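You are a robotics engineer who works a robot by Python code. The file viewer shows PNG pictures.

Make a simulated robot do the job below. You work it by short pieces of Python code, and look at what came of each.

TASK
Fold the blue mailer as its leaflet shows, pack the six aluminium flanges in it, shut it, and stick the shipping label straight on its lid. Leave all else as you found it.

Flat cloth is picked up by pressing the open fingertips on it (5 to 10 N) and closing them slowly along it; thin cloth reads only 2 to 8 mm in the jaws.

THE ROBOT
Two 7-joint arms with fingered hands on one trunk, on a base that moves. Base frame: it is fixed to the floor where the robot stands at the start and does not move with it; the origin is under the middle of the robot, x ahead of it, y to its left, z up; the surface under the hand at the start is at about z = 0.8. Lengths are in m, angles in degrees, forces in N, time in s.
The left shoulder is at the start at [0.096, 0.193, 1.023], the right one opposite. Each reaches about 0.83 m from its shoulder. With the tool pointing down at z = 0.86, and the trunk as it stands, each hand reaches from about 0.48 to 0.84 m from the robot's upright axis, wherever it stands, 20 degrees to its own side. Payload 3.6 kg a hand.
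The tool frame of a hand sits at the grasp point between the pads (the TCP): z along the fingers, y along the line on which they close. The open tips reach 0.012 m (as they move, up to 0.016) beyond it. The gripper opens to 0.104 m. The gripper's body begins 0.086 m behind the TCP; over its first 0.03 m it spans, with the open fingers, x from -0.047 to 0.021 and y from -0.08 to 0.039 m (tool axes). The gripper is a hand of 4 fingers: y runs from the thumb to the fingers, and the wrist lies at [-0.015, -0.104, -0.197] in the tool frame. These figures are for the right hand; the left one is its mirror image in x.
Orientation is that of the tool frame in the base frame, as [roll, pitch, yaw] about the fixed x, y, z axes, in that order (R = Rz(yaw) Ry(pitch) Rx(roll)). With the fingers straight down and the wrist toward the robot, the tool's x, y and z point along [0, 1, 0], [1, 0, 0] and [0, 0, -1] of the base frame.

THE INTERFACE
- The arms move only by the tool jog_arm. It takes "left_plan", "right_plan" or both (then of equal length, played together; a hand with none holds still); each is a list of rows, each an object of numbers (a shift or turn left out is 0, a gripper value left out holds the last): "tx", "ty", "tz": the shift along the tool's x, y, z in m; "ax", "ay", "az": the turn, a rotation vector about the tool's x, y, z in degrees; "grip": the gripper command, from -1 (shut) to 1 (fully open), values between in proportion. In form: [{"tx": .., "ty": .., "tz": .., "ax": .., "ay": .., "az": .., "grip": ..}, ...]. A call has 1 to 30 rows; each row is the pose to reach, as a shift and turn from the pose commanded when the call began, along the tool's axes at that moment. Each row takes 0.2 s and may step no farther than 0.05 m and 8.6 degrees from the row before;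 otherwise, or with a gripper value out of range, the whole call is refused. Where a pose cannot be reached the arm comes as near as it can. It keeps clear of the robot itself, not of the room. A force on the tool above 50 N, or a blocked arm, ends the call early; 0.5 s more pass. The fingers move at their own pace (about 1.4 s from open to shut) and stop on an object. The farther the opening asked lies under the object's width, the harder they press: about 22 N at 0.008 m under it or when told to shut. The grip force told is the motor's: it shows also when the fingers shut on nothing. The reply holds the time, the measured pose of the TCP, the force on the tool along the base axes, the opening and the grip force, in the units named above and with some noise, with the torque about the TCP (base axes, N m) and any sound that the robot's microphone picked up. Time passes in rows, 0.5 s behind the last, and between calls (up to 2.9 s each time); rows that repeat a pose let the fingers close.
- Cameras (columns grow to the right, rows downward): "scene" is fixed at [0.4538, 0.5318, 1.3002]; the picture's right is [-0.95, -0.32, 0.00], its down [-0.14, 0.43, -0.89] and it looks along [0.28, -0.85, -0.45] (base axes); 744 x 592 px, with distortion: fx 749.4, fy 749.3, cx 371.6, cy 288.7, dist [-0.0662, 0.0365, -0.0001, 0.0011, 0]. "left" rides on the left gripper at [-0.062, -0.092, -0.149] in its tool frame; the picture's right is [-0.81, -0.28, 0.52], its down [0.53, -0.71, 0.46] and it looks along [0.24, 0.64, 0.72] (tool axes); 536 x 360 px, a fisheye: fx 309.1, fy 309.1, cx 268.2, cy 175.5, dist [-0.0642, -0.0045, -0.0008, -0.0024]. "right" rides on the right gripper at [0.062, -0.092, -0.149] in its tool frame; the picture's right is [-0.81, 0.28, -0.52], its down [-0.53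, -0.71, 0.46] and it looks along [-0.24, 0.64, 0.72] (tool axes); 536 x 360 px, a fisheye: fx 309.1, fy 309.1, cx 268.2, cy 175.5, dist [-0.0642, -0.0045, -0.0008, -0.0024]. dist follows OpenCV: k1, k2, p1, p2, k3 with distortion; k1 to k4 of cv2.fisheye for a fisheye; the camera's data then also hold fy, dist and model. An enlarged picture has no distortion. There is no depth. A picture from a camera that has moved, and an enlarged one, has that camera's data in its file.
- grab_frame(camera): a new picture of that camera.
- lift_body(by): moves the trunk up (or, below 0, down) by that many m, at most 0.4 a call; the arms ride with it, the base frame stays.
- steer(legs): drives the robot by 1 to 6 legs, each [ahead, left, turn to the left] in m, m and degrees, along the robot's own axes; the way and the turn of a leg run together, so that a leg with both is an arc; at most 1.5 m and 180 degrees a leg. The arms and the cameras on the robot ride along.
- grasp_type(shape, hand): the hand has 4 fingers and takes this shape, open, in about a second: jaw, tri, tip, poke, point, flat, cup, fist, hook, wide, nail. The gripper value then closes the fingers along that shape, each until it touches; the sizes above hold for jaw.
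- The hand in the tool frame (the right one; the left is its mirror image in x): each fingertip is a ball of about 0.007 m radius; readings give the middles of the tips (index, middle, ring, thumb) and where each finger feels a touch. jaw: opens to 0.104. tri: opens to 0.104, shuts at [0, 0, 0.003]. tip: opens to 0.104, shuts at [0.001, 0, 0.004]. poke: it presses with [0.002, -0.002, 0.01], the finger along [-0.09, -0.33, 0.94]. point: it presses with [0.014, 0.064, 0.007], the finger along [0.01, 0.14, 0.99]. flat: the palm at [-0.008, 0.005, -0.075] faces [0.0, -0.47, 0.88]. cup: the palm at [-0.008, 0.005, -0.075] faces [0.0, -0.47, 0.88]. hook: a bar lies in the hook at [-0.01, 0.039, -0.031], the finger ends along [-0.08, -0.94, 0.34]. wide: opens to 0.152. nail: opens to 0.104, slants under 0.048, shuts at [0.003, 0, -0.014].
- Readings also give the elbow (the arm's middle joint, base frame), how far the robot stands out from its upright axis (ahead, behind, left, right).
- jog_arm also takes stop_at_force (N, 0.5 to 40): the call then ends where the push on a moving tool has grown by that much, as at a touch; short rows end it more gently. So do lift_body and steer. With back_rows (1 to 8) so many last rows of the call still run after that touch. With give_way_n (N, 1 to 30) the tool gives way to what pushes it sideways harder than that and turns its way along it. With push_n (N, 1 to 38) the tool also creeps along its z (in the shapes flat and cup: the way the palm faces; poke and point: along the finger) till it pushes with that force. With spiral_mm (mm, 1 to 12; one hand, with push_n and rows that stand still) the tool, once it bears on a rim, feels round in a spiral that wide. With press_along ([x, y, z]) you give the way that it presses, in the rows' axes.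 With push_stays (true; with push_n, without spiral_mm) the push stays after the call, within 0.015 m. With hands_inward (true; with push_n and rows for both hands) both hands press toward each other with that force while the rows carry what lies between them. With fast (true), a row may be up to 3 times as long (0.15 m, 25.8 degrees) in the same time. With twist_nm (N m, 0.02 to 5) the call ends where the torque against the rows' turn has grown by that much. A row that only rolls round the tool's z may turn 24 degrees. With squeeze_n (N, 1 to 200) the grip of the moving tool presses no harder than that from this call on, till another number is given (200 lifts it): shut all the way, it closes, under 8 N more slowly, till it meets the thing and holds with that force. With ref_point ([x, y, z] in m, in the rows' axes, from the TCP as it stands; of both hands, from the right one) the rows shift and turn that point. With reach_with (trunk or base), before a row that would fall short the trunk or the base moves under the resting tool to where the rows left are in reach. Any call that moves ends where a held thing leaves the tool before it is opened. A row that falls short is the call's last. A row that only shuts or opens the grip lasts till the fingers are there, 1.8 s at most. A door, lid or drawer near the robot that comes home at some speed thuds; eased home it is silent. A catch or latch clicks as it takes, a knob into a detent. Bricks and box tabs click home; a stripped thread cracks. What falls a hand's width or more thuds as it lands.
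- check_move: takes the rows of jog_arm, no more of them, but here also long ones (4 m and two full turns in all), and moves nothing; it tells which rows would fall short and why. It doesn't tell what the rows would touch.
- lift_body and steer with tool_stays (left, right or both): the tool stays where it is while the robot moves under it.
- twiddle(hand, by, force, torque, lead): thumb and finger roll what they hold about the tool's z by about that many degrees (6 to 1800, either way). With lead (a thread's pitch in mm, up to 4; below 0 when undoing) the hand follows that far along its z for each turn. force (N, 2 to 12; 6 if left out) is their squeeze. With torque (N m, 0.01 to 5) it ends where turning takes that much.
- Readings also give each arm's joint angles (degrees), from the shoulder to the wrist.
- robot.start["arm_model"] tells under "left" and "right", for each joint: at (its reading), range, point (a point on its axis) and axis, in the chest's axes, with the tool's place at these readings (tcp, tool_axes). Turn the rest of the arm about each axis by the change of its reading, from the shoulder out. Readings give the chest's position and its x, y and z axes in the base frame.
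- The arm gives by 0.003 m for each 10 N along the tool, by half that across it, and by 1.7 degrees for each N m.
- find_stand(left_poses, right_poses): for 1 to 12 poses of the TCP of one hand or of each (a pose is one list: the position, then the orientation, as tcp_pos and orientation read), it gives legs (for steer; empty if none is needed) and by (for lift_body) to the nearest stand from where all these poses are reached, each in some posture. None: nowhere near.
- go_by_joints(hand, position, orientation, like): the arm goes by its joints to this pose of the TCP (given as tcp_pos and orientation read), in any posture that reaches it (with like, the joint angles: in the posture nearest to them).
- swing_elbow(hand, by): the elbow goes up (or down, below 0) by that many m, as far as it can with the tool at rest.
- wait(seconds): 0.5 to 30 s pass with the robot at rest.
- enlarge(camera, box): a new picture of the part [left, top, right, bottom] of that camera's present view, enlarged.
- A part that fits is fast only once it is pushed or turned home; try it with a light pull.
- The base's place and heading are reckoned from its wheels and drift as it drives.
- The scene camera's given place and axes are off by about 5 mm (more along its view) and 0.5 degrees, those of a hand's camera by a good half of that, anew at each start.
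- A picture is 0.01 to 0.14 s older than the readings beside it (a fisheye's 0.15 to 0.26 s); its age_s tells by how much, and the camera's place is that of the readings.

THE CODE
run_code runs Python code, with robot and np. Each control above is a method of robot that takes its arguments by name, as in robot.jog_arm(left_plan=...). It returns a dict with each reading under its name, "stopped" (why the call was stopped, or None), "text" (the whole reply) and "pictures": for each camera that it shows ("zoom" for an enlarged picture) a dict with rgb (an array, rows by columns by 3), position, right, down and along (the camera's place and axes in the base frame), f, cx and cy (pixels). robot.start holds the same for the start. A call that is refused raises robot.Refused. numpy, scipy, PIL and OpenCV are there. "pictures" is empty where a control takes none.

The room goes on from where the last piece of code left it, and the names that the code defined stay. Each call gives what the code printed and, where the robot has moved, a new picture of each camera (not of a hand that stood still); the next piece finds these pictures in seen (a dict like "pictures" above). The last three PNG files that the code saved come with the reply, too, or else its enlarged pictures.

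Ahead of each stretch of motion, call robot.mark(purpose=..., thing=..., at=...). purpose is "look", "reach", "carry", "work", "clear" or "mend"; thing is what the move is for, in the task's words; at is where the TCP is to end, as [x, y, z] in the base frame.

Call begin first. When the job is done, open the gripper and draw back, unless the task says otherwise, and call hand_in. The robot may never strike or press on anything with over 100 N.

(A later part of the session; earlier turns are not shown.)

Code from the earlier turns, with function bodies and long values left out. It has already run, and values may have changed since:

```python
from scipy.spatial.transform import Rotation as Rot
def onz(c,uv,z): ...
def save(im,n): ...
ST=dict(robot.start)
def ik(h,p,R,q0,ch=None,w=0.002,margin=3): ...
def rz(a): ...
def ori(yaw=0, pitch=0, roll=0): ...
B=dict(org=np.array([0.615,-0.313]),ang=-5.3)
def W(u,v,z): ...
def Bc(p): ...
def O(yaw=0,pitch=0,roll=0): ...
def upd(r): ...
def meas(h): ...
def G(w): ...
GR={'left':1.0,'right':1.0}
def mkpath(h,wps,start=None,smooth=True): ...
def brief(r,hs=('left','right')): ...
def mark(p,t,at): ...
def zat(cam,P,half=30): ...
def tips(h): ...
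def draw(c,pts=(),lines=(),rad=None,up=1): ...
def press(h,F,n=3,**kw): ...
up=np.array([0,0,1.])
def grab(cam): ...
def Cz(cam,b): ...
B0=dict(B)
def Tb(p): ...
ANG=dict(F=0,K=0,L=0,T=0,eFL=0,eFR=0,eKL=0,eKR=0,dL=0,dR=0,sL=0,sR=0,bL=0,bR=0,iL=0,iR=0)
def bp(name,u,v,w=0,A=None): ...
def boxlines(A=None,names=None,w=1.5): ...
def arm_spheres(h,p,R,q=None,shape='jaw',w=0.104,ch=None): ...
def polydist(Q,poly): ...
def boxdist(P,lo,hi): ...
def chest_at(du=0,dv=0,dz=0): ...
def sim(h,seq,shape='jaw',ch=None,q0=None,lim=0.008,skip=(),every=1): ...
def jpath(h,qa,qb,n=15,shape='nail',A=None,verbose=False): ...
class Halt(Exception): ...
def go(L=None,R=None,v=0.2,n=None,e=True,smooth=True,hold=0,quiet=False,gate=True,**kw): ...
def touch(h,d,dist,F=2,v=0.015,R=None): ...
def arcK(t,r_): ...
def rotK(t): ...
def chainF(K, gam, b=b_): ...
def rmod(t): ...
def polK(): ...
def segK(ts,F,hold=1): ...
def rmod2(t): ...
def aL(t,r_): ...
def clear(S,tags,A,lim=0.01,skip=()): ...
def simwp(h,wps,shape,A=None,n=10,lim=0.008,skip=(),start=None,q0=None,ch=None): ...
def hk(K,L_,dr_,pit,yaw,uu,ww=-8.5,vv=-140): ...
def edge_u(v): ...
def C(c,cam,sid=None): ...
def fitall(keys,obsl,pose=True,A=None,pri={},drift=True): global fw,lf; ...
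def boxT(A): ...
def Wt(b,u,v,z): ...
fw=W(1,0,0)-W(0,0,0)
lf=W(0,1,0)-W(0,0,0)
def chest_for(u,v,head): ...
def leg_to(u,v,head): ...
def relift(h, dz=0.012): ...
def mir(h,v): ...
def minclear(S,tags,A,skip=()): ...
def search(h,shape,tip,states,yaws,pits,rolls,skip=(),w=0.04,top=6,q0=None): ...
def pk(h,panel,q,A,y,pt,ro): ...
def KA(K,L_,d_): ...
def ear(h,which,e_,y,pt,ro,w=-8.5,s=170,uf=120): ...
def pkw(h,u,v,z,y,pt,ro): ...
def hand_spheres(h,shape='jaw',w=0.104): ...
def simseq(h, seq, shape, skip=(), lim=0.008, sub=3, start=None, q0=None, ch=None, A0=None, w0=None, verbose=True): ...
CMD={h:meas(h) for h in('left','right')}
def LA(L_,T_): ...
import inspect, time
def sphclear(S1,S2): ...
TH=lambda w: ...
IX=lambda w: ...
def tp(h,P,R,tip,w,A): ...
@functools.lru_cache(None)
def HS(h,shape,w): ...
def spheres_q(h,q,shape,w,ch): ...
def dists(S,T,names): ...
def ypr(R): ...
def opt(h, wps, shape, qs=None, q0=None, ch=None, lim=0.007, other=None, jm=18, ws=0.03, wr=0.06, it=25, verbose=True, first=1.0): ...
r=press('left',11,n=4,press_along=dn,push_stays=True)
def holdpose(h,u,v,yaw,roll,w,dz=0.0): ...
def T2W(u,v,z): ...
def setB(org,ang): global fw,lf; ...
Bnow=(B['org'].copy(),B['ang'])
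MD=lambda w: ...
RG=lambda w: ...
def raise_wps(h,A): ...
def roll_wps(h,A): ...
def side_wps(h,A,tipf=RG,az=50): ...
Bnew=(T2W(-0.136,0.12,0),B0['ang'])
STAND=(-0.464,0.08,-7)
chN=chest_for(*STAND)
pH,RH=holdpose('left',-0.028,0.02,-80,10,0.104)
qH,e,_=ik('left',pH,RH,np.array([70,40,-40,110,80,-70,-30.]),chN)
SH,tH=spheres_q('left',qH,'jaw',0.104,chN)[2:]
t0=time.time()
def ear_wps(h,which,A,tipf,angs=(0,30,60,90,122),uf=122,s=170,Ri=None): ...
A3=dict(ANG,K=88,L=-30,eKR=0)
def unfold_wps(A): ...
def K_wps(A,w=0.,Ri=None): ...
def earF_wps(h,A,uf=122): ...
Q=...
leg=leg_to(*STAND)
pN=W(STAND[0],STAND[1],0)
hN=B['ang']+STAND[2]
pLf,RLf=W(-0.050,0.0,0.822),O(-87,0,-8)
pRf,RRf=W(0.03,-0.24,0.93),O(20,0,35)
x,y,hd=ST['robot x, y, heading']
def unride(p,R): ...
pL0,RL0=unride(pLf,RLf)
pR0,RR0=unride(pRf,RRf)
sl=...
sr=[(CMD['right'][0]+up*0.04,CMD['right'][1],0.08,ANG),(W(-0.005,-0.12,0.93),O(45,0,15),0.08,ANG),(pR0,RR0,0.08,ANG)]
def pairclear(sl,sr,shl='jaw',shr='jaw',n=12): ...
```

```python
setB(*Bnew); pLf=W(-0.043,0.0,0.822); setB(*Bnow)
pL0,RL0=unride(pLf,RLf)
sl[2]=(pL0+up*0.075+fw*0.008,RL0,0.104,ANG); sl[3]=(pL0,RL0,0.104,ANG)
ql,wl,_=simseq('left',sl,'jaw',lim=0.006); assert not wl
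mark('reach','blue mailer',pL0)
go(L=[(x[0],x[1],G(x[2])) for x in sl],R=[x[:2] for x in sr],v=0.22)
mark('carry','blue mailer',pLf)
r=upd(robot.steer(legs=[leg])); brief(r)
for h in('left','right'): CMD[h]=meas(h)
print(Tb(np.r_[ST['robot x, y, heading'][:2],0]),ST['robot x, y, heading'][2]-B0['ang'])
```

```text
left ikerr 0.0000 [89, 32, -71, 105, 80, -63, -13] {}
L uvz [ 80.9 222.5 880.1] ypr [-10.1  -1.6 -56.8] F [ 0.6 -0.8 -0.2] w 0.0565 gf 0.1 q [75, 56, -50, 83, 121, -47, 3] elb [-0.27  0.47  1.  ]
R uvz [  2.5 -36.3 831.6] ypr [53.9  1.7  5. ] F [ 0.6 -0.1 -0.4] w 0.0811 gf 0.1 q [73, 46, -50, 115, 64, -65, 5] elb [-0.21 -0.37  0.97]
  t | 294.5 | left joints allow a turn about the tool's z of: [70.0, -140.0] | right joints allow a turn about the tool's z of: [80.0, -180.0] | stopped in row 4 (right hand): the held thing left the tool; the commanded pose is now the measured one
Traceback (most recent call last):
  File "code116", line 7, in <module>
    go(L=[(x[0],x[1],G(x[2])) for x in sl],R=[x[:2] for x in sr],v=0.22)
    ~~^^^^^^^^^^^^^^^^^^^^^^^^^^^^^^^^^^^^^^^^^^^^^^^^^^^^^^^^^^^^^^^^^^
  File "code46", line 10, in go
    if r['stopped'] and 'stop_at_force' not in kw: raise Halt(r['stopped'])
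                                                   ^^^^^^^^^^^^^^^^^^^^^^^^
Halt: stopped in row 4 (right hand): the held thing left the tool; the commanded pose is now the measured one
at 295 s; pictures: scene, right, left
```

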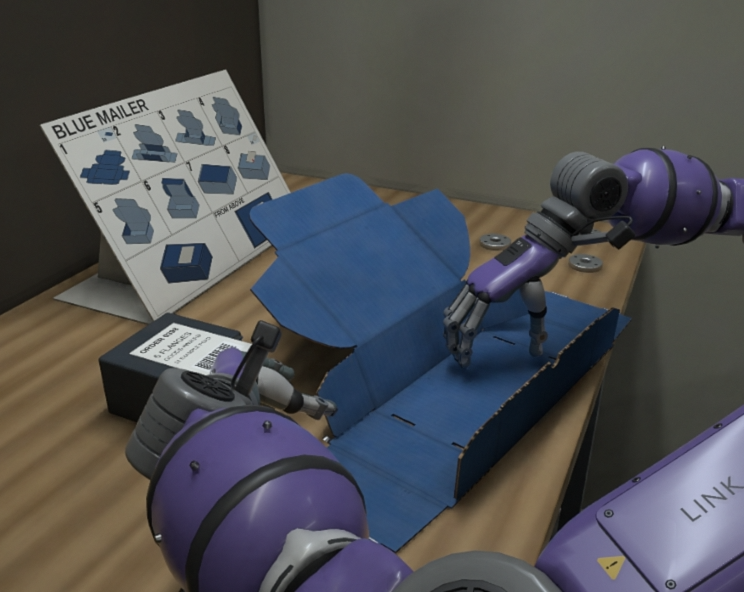

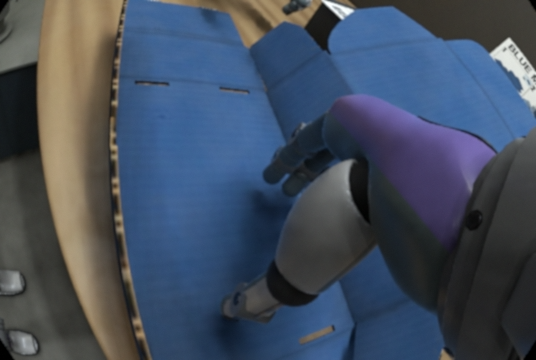

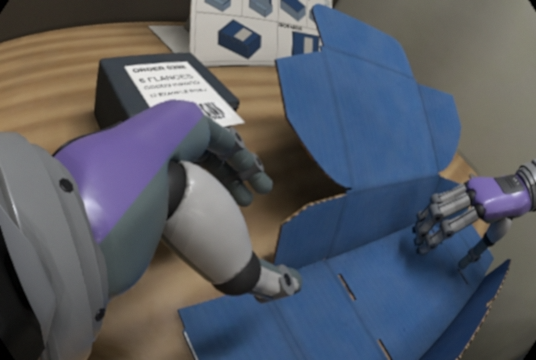

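```python
GR['left']=G(0.0565); GR['right']=G(0.08)
sr=sr[1:]; sr.insert(0,(CMD['right'][0]+up*0.04,CMD['right'][1],0.08,ANG))
ql,wl,_=simseq('left',sl,'jaw',lim=0.006); qr,wr_,_=simseq('right',sr,'jaw',lim=0.006); assert not wl and not wr_
mark('reach','blue mailer',pL0)
go(L=[(x[0],x[1],G(x[2])) for x in sl],R=[x[:2] for x in sr],v=0.22)
mark('carry','blue mailer',pLf)
r=upd(robot.steer(legs=[leg])); brief(r)
for h in('left','right'): CMD[h]=meas(h)
print(Tb(np.r_[ST['robot x, y, heading'][:2],0]),ST['robot x, y, heading'][2]-B0['ang'])
```

```text
left ikerr 0.0000 [89, 32, -71, 106, 80, -63, -13] {}
right ikerr 0.0000 [74, 60, -31, 87, 105, -73, -3] {}
L uvz [-48.9   9.9 820.5] ypr [-77.3  -0.1  -8.2] F [ 0.6  0.1 -0.5] w 0.1038 gf 0.0 q [88, 32, -71, 106, 79, -63, -13] elb [-0.18  0.37  0.99]
R uvz [  65.5 -215.   930.3] ypr [29.8 -0.2 34.7] F [0.2 0.4 1. ] w 0.0811 gf 0.1 q [75, 60, -32, 87, 105, -73, -3] elb [-0.24 -0.42  1.02]
  t | 298.9 | left joints allow a turn about the tool's z of: [160.0, -170.0] | right joints allow a turn about the tool's z of: [160.0, -70.0]
L uvz [-117.8    0.7  819.4] ypr [-71.5  -0.   -8.1] F [-0.5  0.   0.4] w 0.0991 gf 0.1 q [88, 32, -71, 106, 79, -63, -13] elb [-0.28  0.35  0.99]
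R uvz [  17.8 -210.2  930.5] ypr [35.6 -0.2 34.6] F [ 0.4 -0.1 -0.2] w 0.0811 gf 0.0 q [75, 60, -32, 87, 105, -73, -3] elb [-0.26 -0.45  1.02]
  t | 304.5
[-0.5982  0.2055  0.    ] -6.766889056592176
at 304 s; pictures: scene, right, left
```

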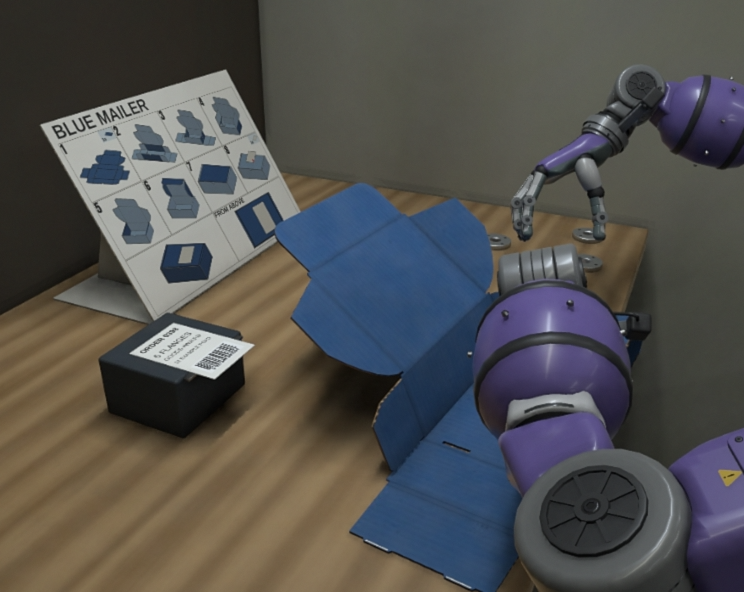

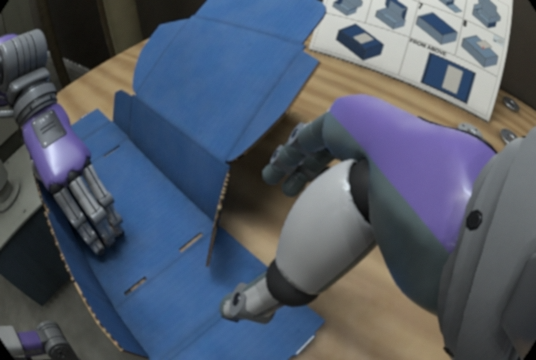

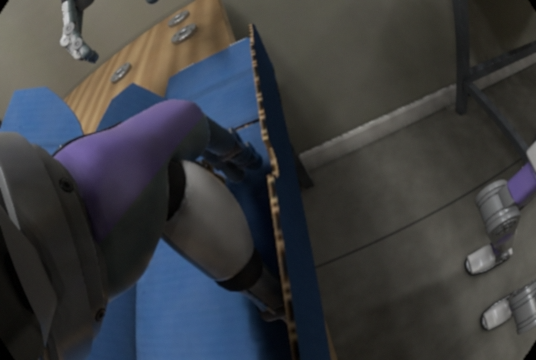

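```python
setB(T2W(-0.116,0.12,0),B0['ang'])
z1=Cz('scene',[340,400,560,592]); z2=Cz('scene',[470,160,650,300]); cr=grab('right'); cl=grab('left')
save(draw(z1,[],boxlines(ANG)),'a.png'); save(draw(z2,list(tips('right')),[[T2W(-0.186,-0.53,0.799),T2W(-0.186,0.0,0.799)]],rad=.007),'b.png')
edge=lambda:[[T2W(-0.186,v,0.799) for v in np.linspace(-0.5,0.55,12)]]
im=np.vstack([draw(cr,list(tips('left')),boxlines(ANG)+edge(),up=2,rad=.007),draw(cl,list(tips('right')),boxlines(ANG)+edge(),up=2,rad=.007)]); save(im,'c.png')
```

```text
at 304 s; pictures: a.png, b.png, c.png
```

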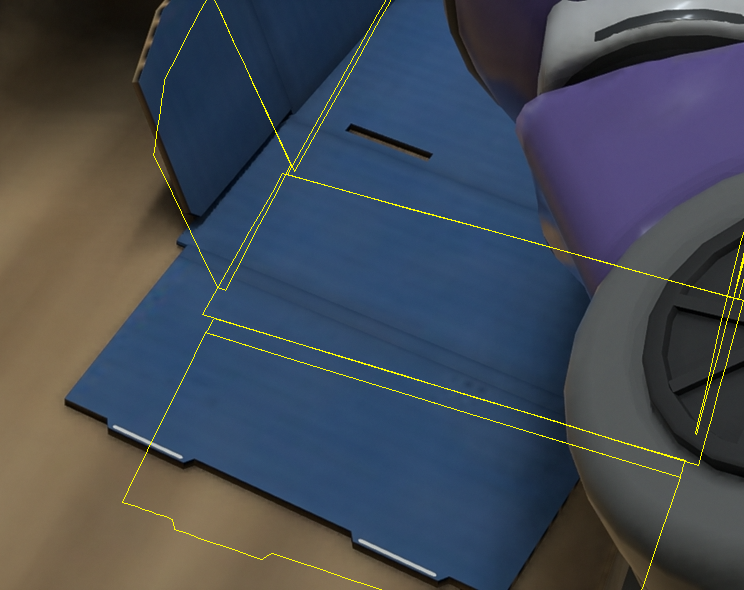

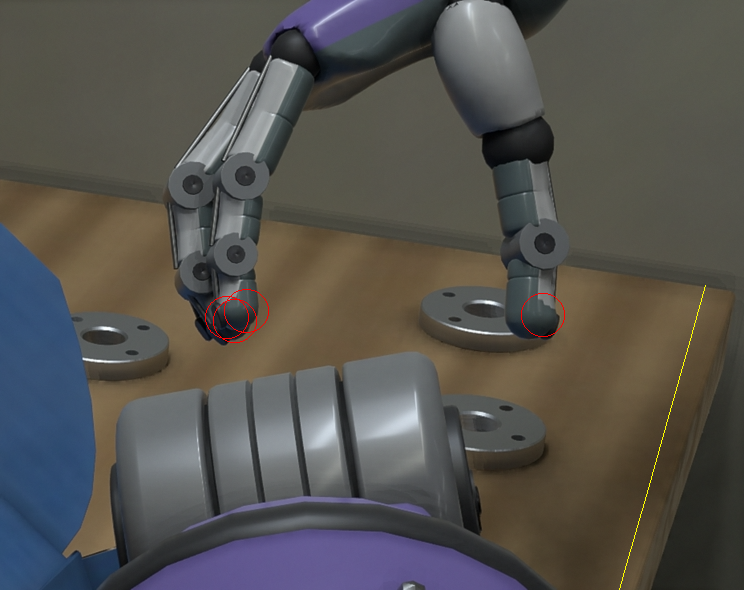

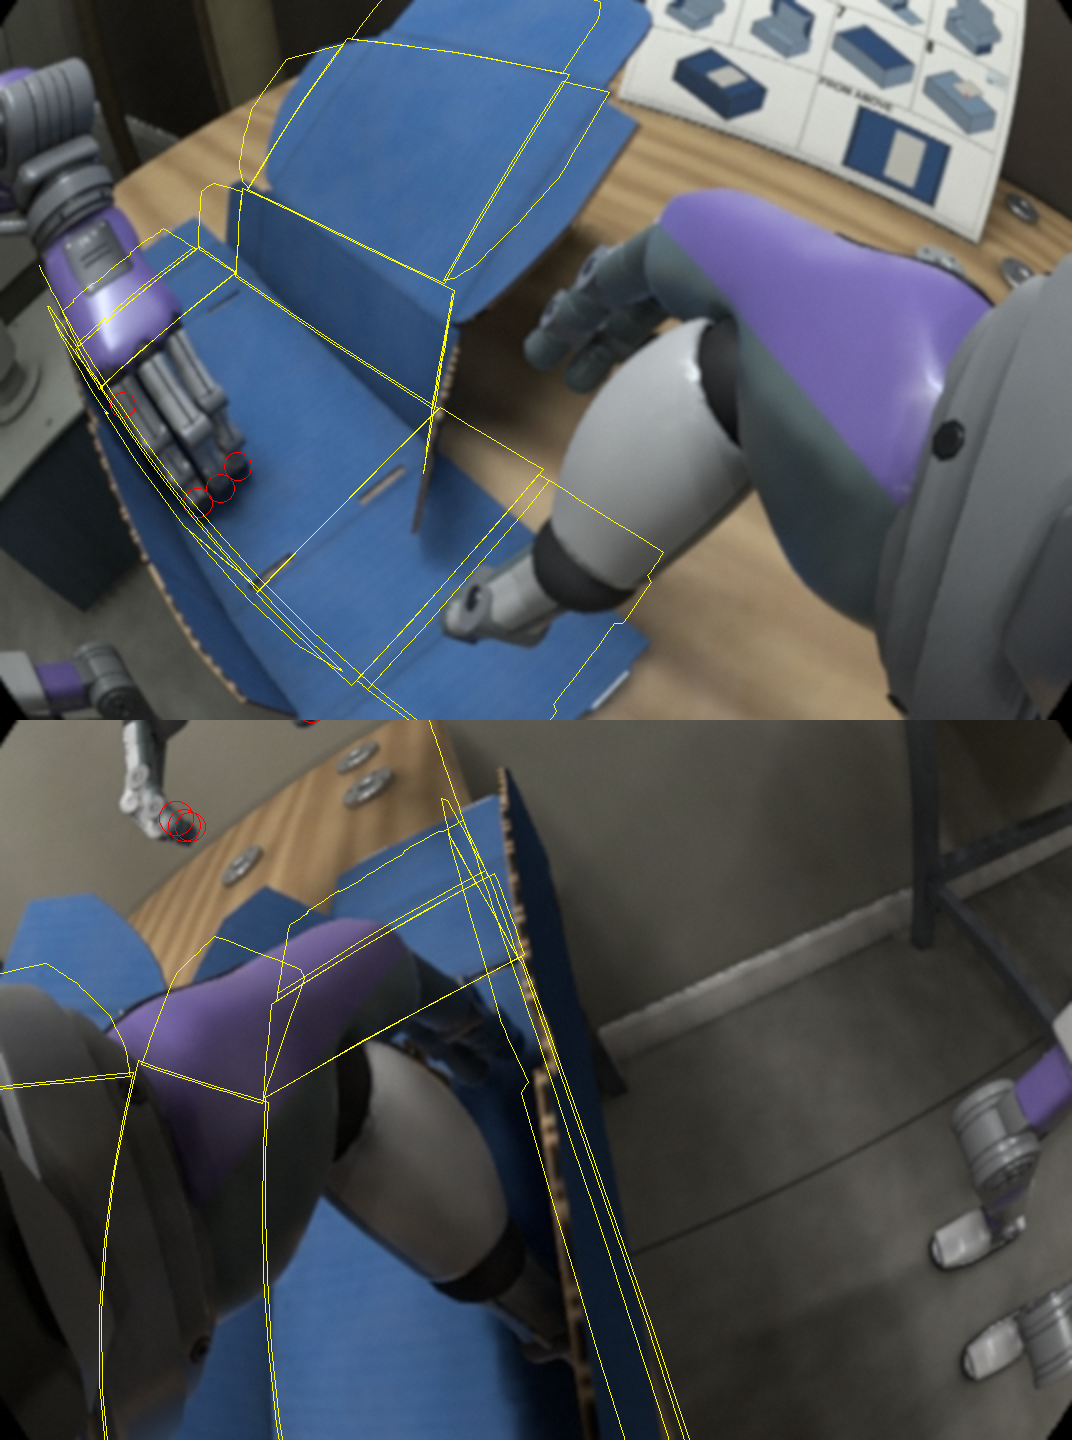

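```python
h2=lambda x,y:((x+0.5)/2-0.5,(y+0.5)/2-0.5)
obs=[(z1,(66,402),'iL',(70.5,272.3,1.5)),(z1,(178,242),'sL',(77.5,193,1.5)),(z1,(135,82),'eKL',(133,186.7,0)),(z1,(291,114),'K',(77,115,1.5)),
(cr,h2(648,641),'iR',(70.5,-272.3,1.5)),(cr,h2(637,124),'dR',(270,-172,0)),(cr,h2(195,220),'iL',(70.5,272.3,1.5)),(cr,h2(416,532),'eKR',(81,-185,0)),
(cl,h2(503,50),'eFR',(-133,-186.7,0)),(z2,(75,552),'K',(151.5,-115,0))]
fitall(['eKR'],obs,drift=True)
print(Tb(W(0,0,0.8)),B['ang']-B0['ang'])
z1=Cz('scene',[260,160,660,592]); z2=Cz('scene',[470,160,650,300])
save(draw(z1,[],boxlines(ANG)+edge()),'a.png'); save(draw(z2,list(tips('right')),edge(),rad=.007),'b.png')
im=np.vstack([draw(cr,list(tips('left')),boxlines(ANG)+edge(),up=2,rad=.007),draw(cl,list(tips('right')),boxlines(ANG)+edge(),up=2,rad=.007)]); save(im,'c.png')
print([(Bc(t)*1000).round(1) for t in tips('left')])
```

```text
{'eKR': 49.1} pose [ 0.5055 -0.1943] -13.09 soff [-0.001  -0.0003 -0.0041] res mm [0.3 0.4 0.6 1.8 0.7 6.  1.9 0.6 2.2 1.7]
[-0.1229  0.1089  0.8   ] -7.755234685296547
[array([-53.4, -54. , 817. ]), array([-36.9, -52.9, 813.7]), array([-20. , -49.9, 816. ]), array([-70.1,  63.9, 816.7])]
at 304 s; pictures: a.png, b.png, c.png
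```

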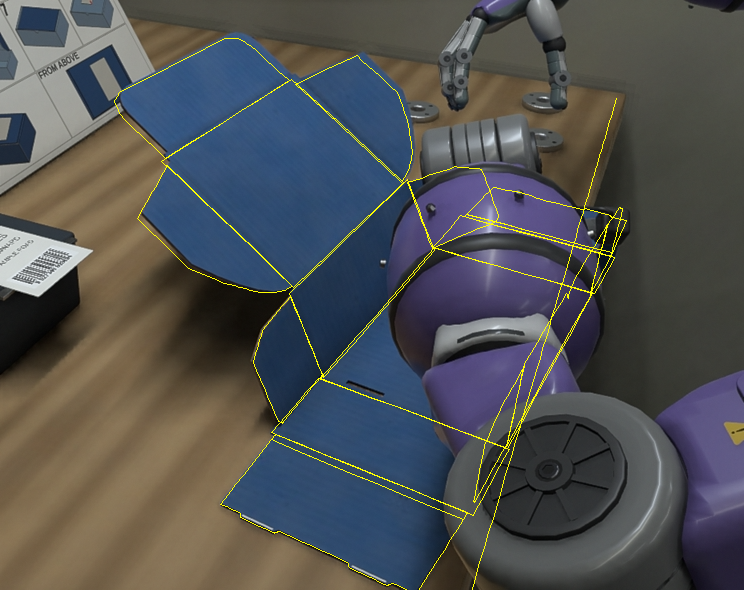

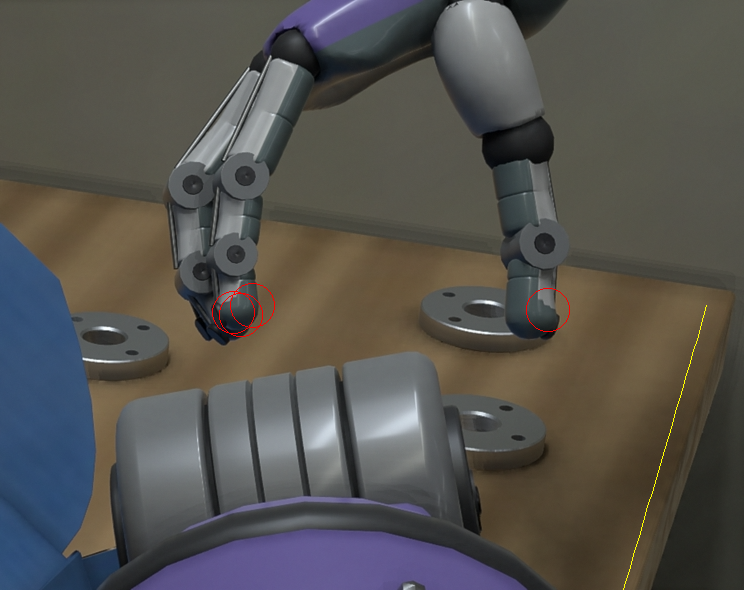

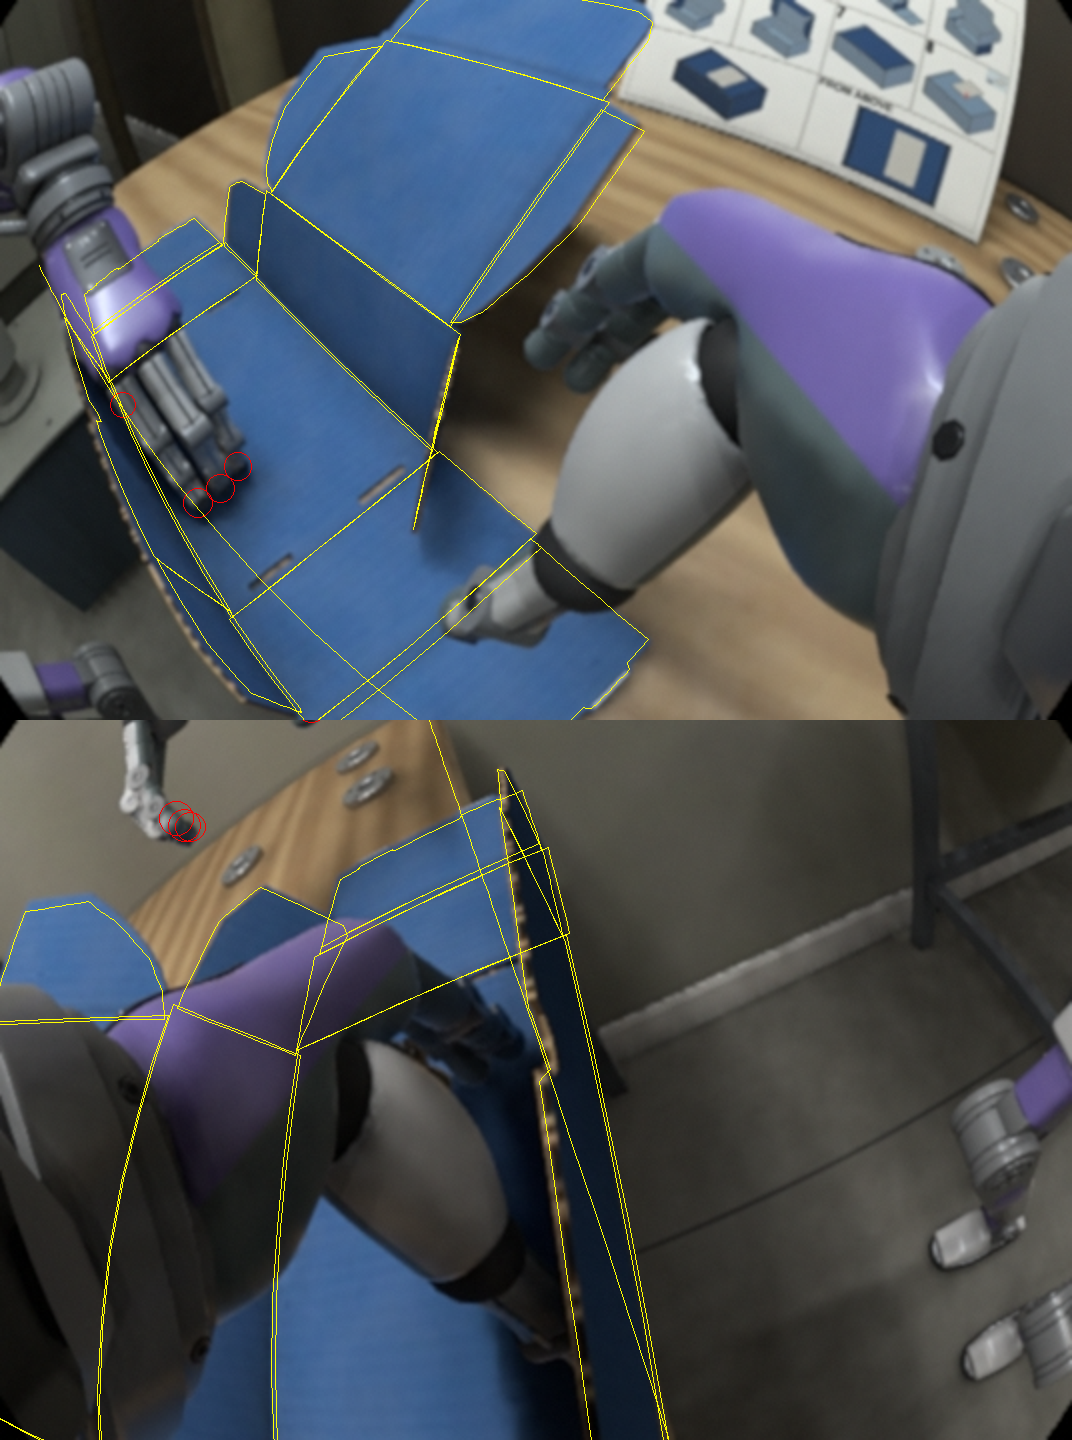

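```python
zz=Cz('scene',[340,400,560,592])
print([Tb(onz(z2,uv,0.799)).round(4) for uv in((733,290),(718,345),(690,440))],Tb(onz(zz,(628,578),0.799)).round(4))
p0,R0=CMD['left']
Rf=ori(B0['ang']-87,0,-8); thf=T2W(-0.219,0.1089+0.112,0.8172); pf=thf-Rf@np.array(ST['left_fingertips'][3])
wp=[(p0+lf*0.02+fw*0.004,R0),(p0+lf*0.04+fw*0.002,R0),(pf,Rf)]
print([Bc(x[0]).round(3) for x in wp])
mark('carry','blue mailer',pf)
go(L=wp,v=0.08)
setB(T2W(-0.150,0.112,0),B0['ang'])
z1=Cz('scene',[260,160,660,592]); cr=grab('right'); cl=grab('left')
edge=lambda u=-0.194:[[T2W(u,v,0.799) for v in np.linspace(-0.5,0.55,12)]]
save(draw(z1,[],boxlines(ANG)+edge()),'a.png')
im=np.vstack([draw(cr,list(tips('left')),boxlines(ANG)+edge(),up=2,rad=.007),draw(cl,list(tips('right')),boxlines(ANG)+edge(),up=2,rad=.007)]); save(im,'c.png')
```

```text
[array([-0.1946, -0.5241,  0.799 ]), array([-0.1947, -0.4563,  0.799 ]), array([-0.1941, -0.3511,  0.799 ])] [-0.1848  0.3631  0.799 ]
[array([-0.054,  0.024,  0.819]), array([-0.056,  0.044,  0.819]), array([-0.098,  0.038,  0.82 ])]
L uvz [-97.2  39.3 820.1] ypr [-79.3  -0.   -8. ] F [-0.1 -0.5  0.4] w 0.099 gf 0.0 q [84, 40, -70, 117, 78, -63, -10] elb [-0.2   0.41  0.99]
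  t | 306.3 | left joints allow a turn about the tool's z of: [180.0, -150.0]
at 306 s; pictures: scene, left, a.png, c.png
```

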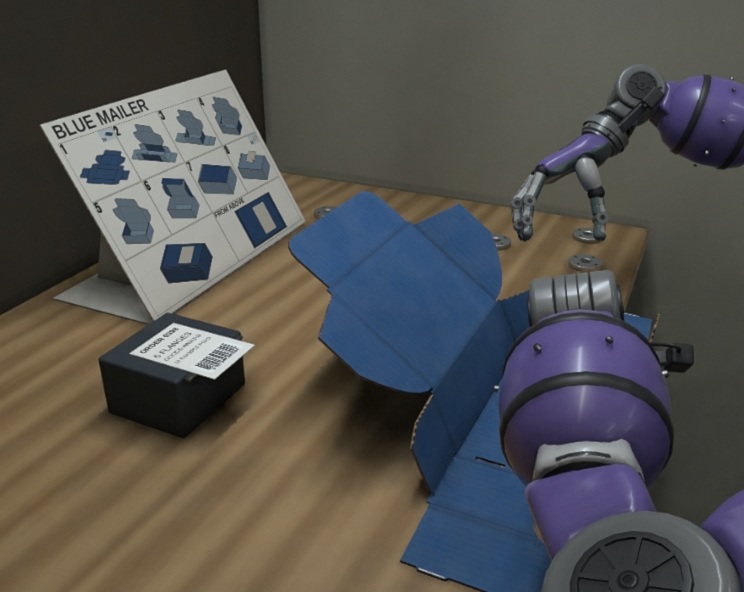

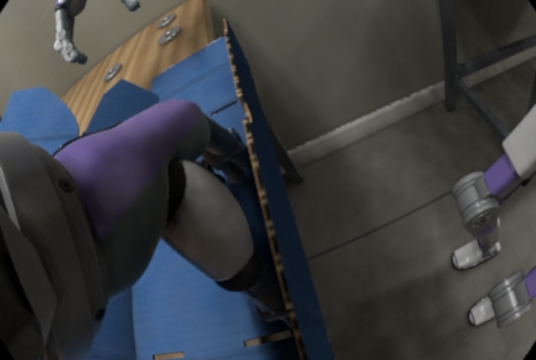

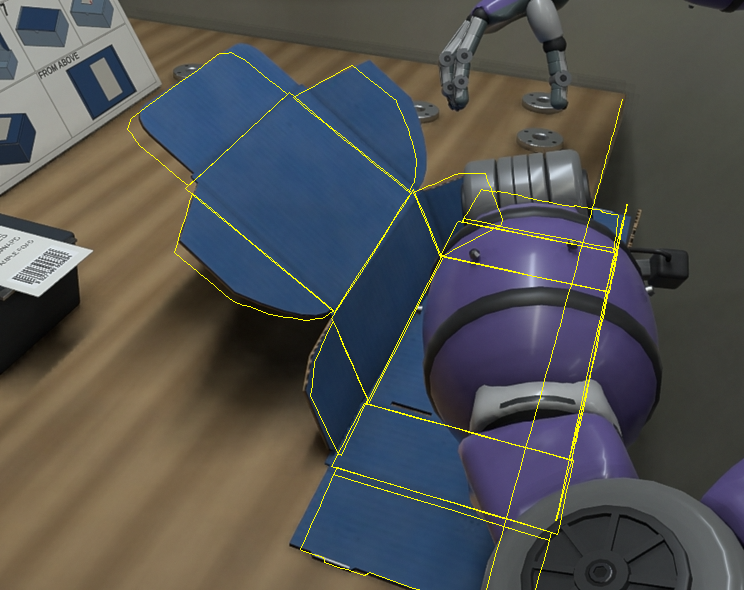

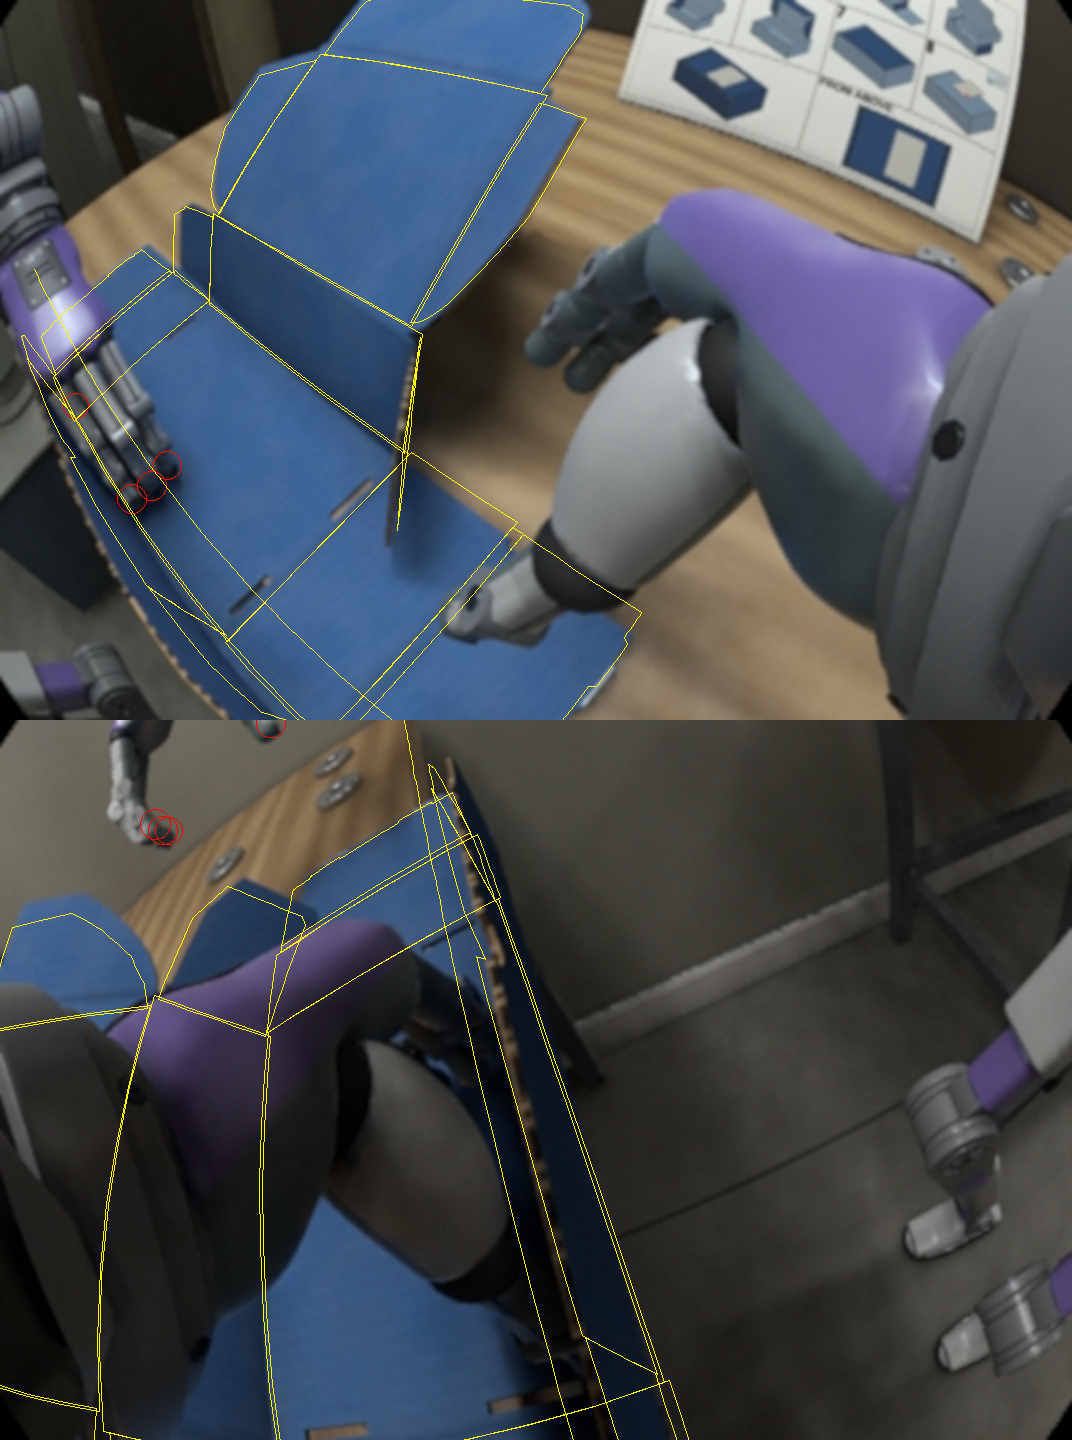

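```python
obs=[(z1,(290,545),'iL',(70.5,272.3,1.5)),(z1,(326,462),'sL',(77.5,193,1.5)),(z1,(371,61),'dR',(270,-172,0)),(z1,(178,247),'dL',(270,172,0)),(z1,(303,388),'eKL',(133,186.7,0)),
(cr,h2(149,246),'iL',(70.5,272.3,1.5)),(cr,h2(388,546),'eKR',(81,-185,0)),(cr,h2(584,122),'dR',(270,-172,0)),(cl,h2(450,38),'eFR',(-133,-186.7,0))]
fitall(['eKR','L'],obs,drift=False)
print(Tb(W(0,0,0.8)),B['ang']-B0['ang'],Bc(np.r_[ST['robot x, y, heading'][:2],0]),ST['robot x, y, heading'][2]-B['ang'])
src=inspect.getsource(dists).replace('[-.187,','[-.192,'); exec(src); src=inspect.getsource(clear).replace('[-.187,','[-.192,'); exec(src)
pH,RH=holdpose('left',-0.018,0.02,-84,9,0.104); print(ypr(RH))
qH,e,_=ik('left',pH,RH,np.array(ST['left_joint angles'])); print(qH.round(0),e)
SH,tH=spheres_q('left',qH,'jaw',0.104,None)[2:]
print('holder vs K122',clear(SH,tH,dict(ANG,K=122,L=-27,eKR=0),0.03,skip=('floor','table')))
def unfold_wps(A,w=.08):
    return [dict(P=bp('eKR',uf,-173,w_,A2),tip=TH(w),w=w,A=A2,Ri=O(10,-5,40)) for A2,w_,uf in((dict(A),22,118),(dict(A,K=62,eKR=30),8.5,118),(dict(A,K=59,eKR=0),8.5,120),(dict(A,K=58,eKR=-28),8.5,120))]
def K_wps(A,w=.08):
    return [dict(P=bp('K',132,-100,w_,A2),tip=IX(w),w=w,A=A2,Ri=O(5,A2['K']-100,55)) for A2,w_ in((dict(A,eKR=0),-18),(dict(A,K=80,eKR=0),-8.5),(dict(A,K=100,L=-29,eKR=0),-8.5),(dict(A,K=123,L=-27,eKR=0),-8.5))]
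wps=[dict(P=W(0.05,-0.205,0.90),wp=0.05,w=.08,Ri=O(15,0,38))]+unfold_wps(ANG)+K_wps(ANG)
sq,Q=opt('right',wps,'jaw',it=20,other=SH,jm=12)
simseq('right',sq,'jaw',lim=0.008);
```

```text
{'eKR': 49.6, 'L': -27.4} pose [ 0.4765 -0.188 ] -7.58 soff [-0.001  -0.0003 -0.0041] res mm [1.2 0.3 1.5 4.6 1.9 0.6 0.8 1.9 2.4]
[-0.1522  0.1124  0.8   ] -2.2446031152558623 [-0.4493  0.0754  0.    ] -4.522285941336314
[-84.       0.8836   9.    ]
[ 84.  36. -71. 118.  57. -60.  -7.] 1.9364011953639264e-06
holder vs K122 {'thumb/F': 30, 'ring/K': 14, 'ring/L': 14, 'palm/L': 15, 'wrist/L': 24, 'drum/L': 12, 'drum/T': 14, 'wrist/dL': 27, 'drum/dL': 10}
0 [  51. -206.  899.] [13. -2. 37.] [67, 62, -32, 95, 100, -62, 9] err 0.1 pen 0.0
1 [  89. -139.  862.] [-2. -6. 34.] [69, 53, -40, 102, 71, -57, 42] err 0.1 pen 0.2
2 [ 110. -167.  865.] [-5.  9. 26.] [67, 58, -43, 109, 52, -46, 51] err 0.1 pen 0.1
3 [ 138. -166.  845.] [10. -1. 33.] [75, 45, -39, 80, 85, -58, 9] err 0.0 pen 0.0
4 [ 163. -163.  830.] [10.  0. 37.] [77, 40, -39, 68, 90, -58, 1] err 0.0 pen 0.1
5 [  74. -116.  857.] [ 12. -20.  52.] [74, 46, -41, 83, 97, -69, 26] err 0.0 pen 0.1
6 [  50. -118.  858.] [14. -7. 50.] [64, 52, -35, 94, 100, -58, 16] err 0.0 pen 0.1
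7 [  32. -119.  847.] [15. 11. 45.] [49, 56, -28, 103, 103, -42, -2] err 0.0 pen 0.0
8 [  16. -125.  835.] [25. 21. 33.] [38, 52, -17, 107, 100, -44, -20] err 0.1 pen 0.2
cost 9.3
right ikerr 0.0000 [40, 55, -20, 107, 103, -41, -21] {'thumb/eKR': (-4, 4.7), 'index/dR': (6, 2.2), 'ring/table': (5, 5.1), 'palm/dR': (6, 7.2), 'index/K': (0, 7.0), 'middle/K': (3, 7.0), 'index/eKR': (5, 7.0), 'middle/eKR': (3, 9.0), 'ring/eKR': (7, 6.7), 'index/L': (7, 7.0), 'thumb/sR': (7, 9.0)}
at 306 s; pictures: none, as the robot has not moved
```

```python
mark('reach','blue mailer',pH)
go(L=[(pH+up*0.010,RH,1.0)],R=[(x[0],x[1],G(x[2])) for x in sq[:2]],v=0.15)
touch('left',-up,0.02,F=3,v=0.025)
press('left',27,n=3,push_stays=True); print(ST['left_touch'])
mark('mend','blue mailer',sq[4][0])
go(R=[x[:2] for x in sq[2:5]],v=0.09,hold=1)
mid=(sq[4][0]*0.35+sq[5][0]*0.65-lf*0.022,Rot.from_matrix([sq[4][1],sq[5][1]]).mean().as_matrix())
go(R=[mid,sq[5][:2]],v=0.12)
cr=grab('right'); cl=grab('left'); z1=Cz('scene',[400,230,660,480]); A=dict(ANG,eKR=0)
save(draw(z1,list(tips('right')),boxlines(A),rad=.007),'a.png')
im=np.vstack([draw(cr,[],boxlines(A),up=2),draw(cl,list(tips('right')),boxlines(A),up=2,rad=.007)]); save(im,'c.png')
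```

```text
L uvz [-18.6  20.  824.7] ypr [-84.2   1.    9. ] F [-0.7  0.6  0.2] w 0.099 gf 0.1 q [86, 36, -72, 118, 58, -60, -6] elb [-0.12  0.4   0.99]
R uvz [  89.5 -138.8  862.1] ypr [-1.7 -5.6 34.2] F [0.5 0.2 0.7] w 0.0811 gf 0.0 q [70, 54, -41, 102, 72, -56, 42] elb [-0.26 -0.37  0.99]
  t | 308.6 | left joints allow a turn about the tool's z of: [190.0, -90.0] | right joints allow a turn about the tool's z of: [150.0, -110.0]
L uvz [-18.1  20.6 811. ] ypr [-84.2   0.9   9. ] F [0.2 0.7 0.7] w 0.0962 gf 0.1 q [85, 36, -73, 117, 58, -59, -6] elb [-0.12  0.4   0.98]
  t | 310.1 | left_touch: [-, -, -, [-0.0012, -0.0599, 0.0073]] | left joints allow a turn about the tool's z of: [190.0, -130.0] | stopped in row 5 (left hand): the force on the tool changed by as much as was asked; the commanded pose now lies on the row's line, as far along as the tool got
L uvz [-16.7  18.8 810.7] ypr [-84.2   0.8   9.3] F [-4.2  2.5 23.9] w 0.0942 gf 0.0 q [85, 36, -73, 117, 57, -59, -6] elb [-0.12  0.4   0.98]
  t | 311.3 | left_mean force: [-2.42, 1.73, 15.82] | left_still pressing with: 27 | left_touch: [[-0.0073, 0.0584, 0.0088], [0.0066, 0.0605, 0.011], -, [-0.0039, -0.0661, 0.0072]] | right_mean force: [0.0, 0.03, 0.03] | left joints allow a turn about the tool's z of: [190.0, -140.0]
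[[-0.0073, 0.0584, 0.0088], [0.0066, 0.0605, 0.011], None, [-0.0039, -0.0661, 0.0072]]
R uvz [ 160.8 -161.6  831.8] ypr [10.1 -0.2 37.3] F [-3.6 -0.8  3.4] w 0.081 gf 0.0 q [78, 40, -40, 68, 91, -58, 1] elb [-0.21 -0.33  0.98]
  t | 315.7 | left_still pressing with: 27 | left_touch: [[-0.0079, 0.0579, 0.0097], [0.0078, 0.0621, 0.0115], -, [-0.0038, -0.0654, 0.0072]] | right_touch: [-, -, -, [-0.002, -0.0486, 0.0058]] | right joints allow a turn about the tool's z of: [110.0, -40.0]
R uvz [  74.3 -116.3  856.7] ypr [ 12.4 -20.1  51.8] F [-0.4  0.  -1.2] w 0.0813 gf 0.1 q [75, 46, -43, 82, 99, -68, 25] elb [-0.23 -0.35  0.98]
  t | 319.3 | left_still pressing with: 27 | left_touch: [[-0.0073, 0.058, 0.0089], [0.0059, 0.0613, 0.0112], -, [-0.003, -0.0671, 0.0068]] | right_touch: [[0.0075, 0.0408, 0.0046], -, -, -] | right joints allow a turn about the tool's z of: [110.0, -70.0]
at 321 s; pictures: scene, right, left, a.png, c.png
```

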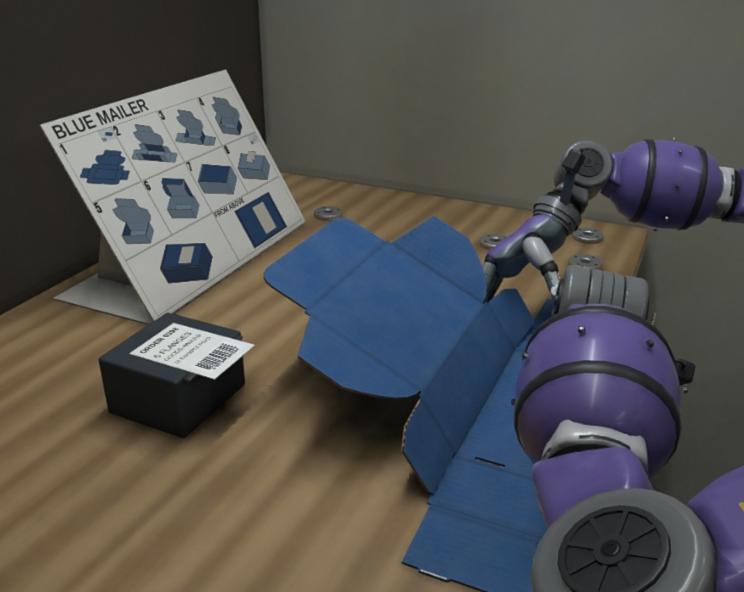

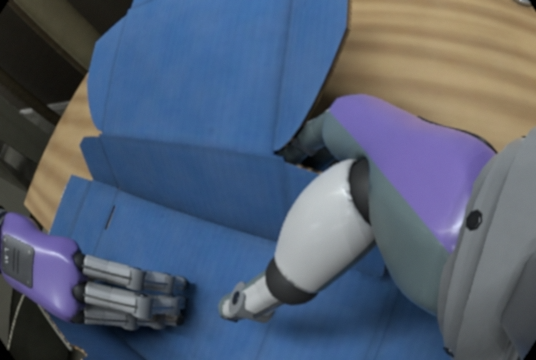

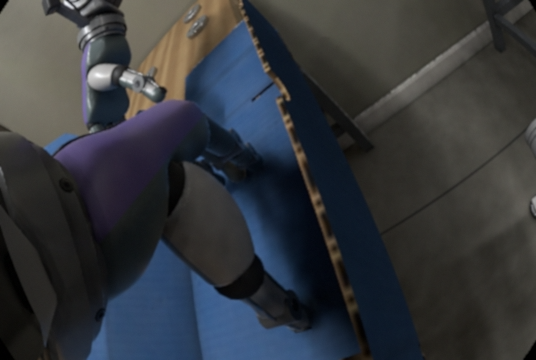

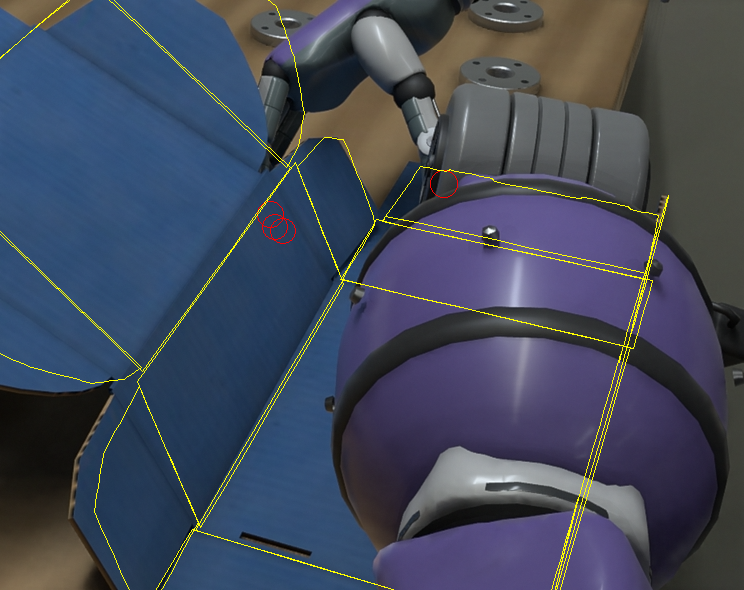

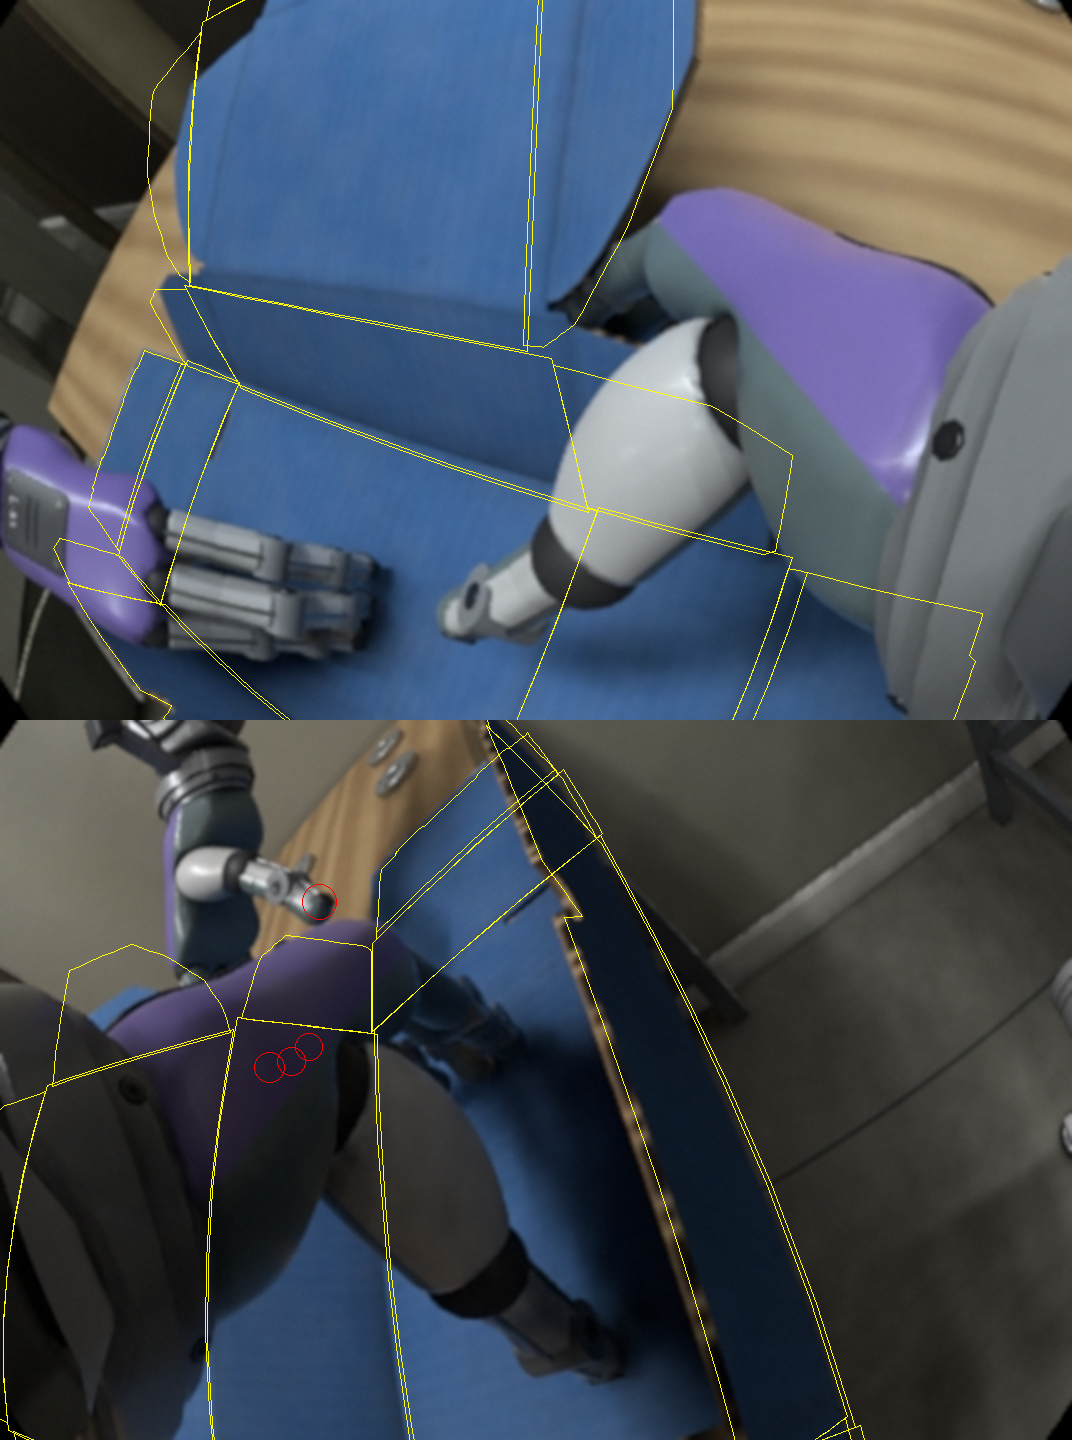

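```python
z2=zat('scene',bp('K',120,-130,0),40); z3=Cz('scene',[260,200,560,592])
save(z2['rgb'],'a.png'); save(z3['rgb'],'b.png')
```

```text
at 324 s; pictures: a.png, b.png
```

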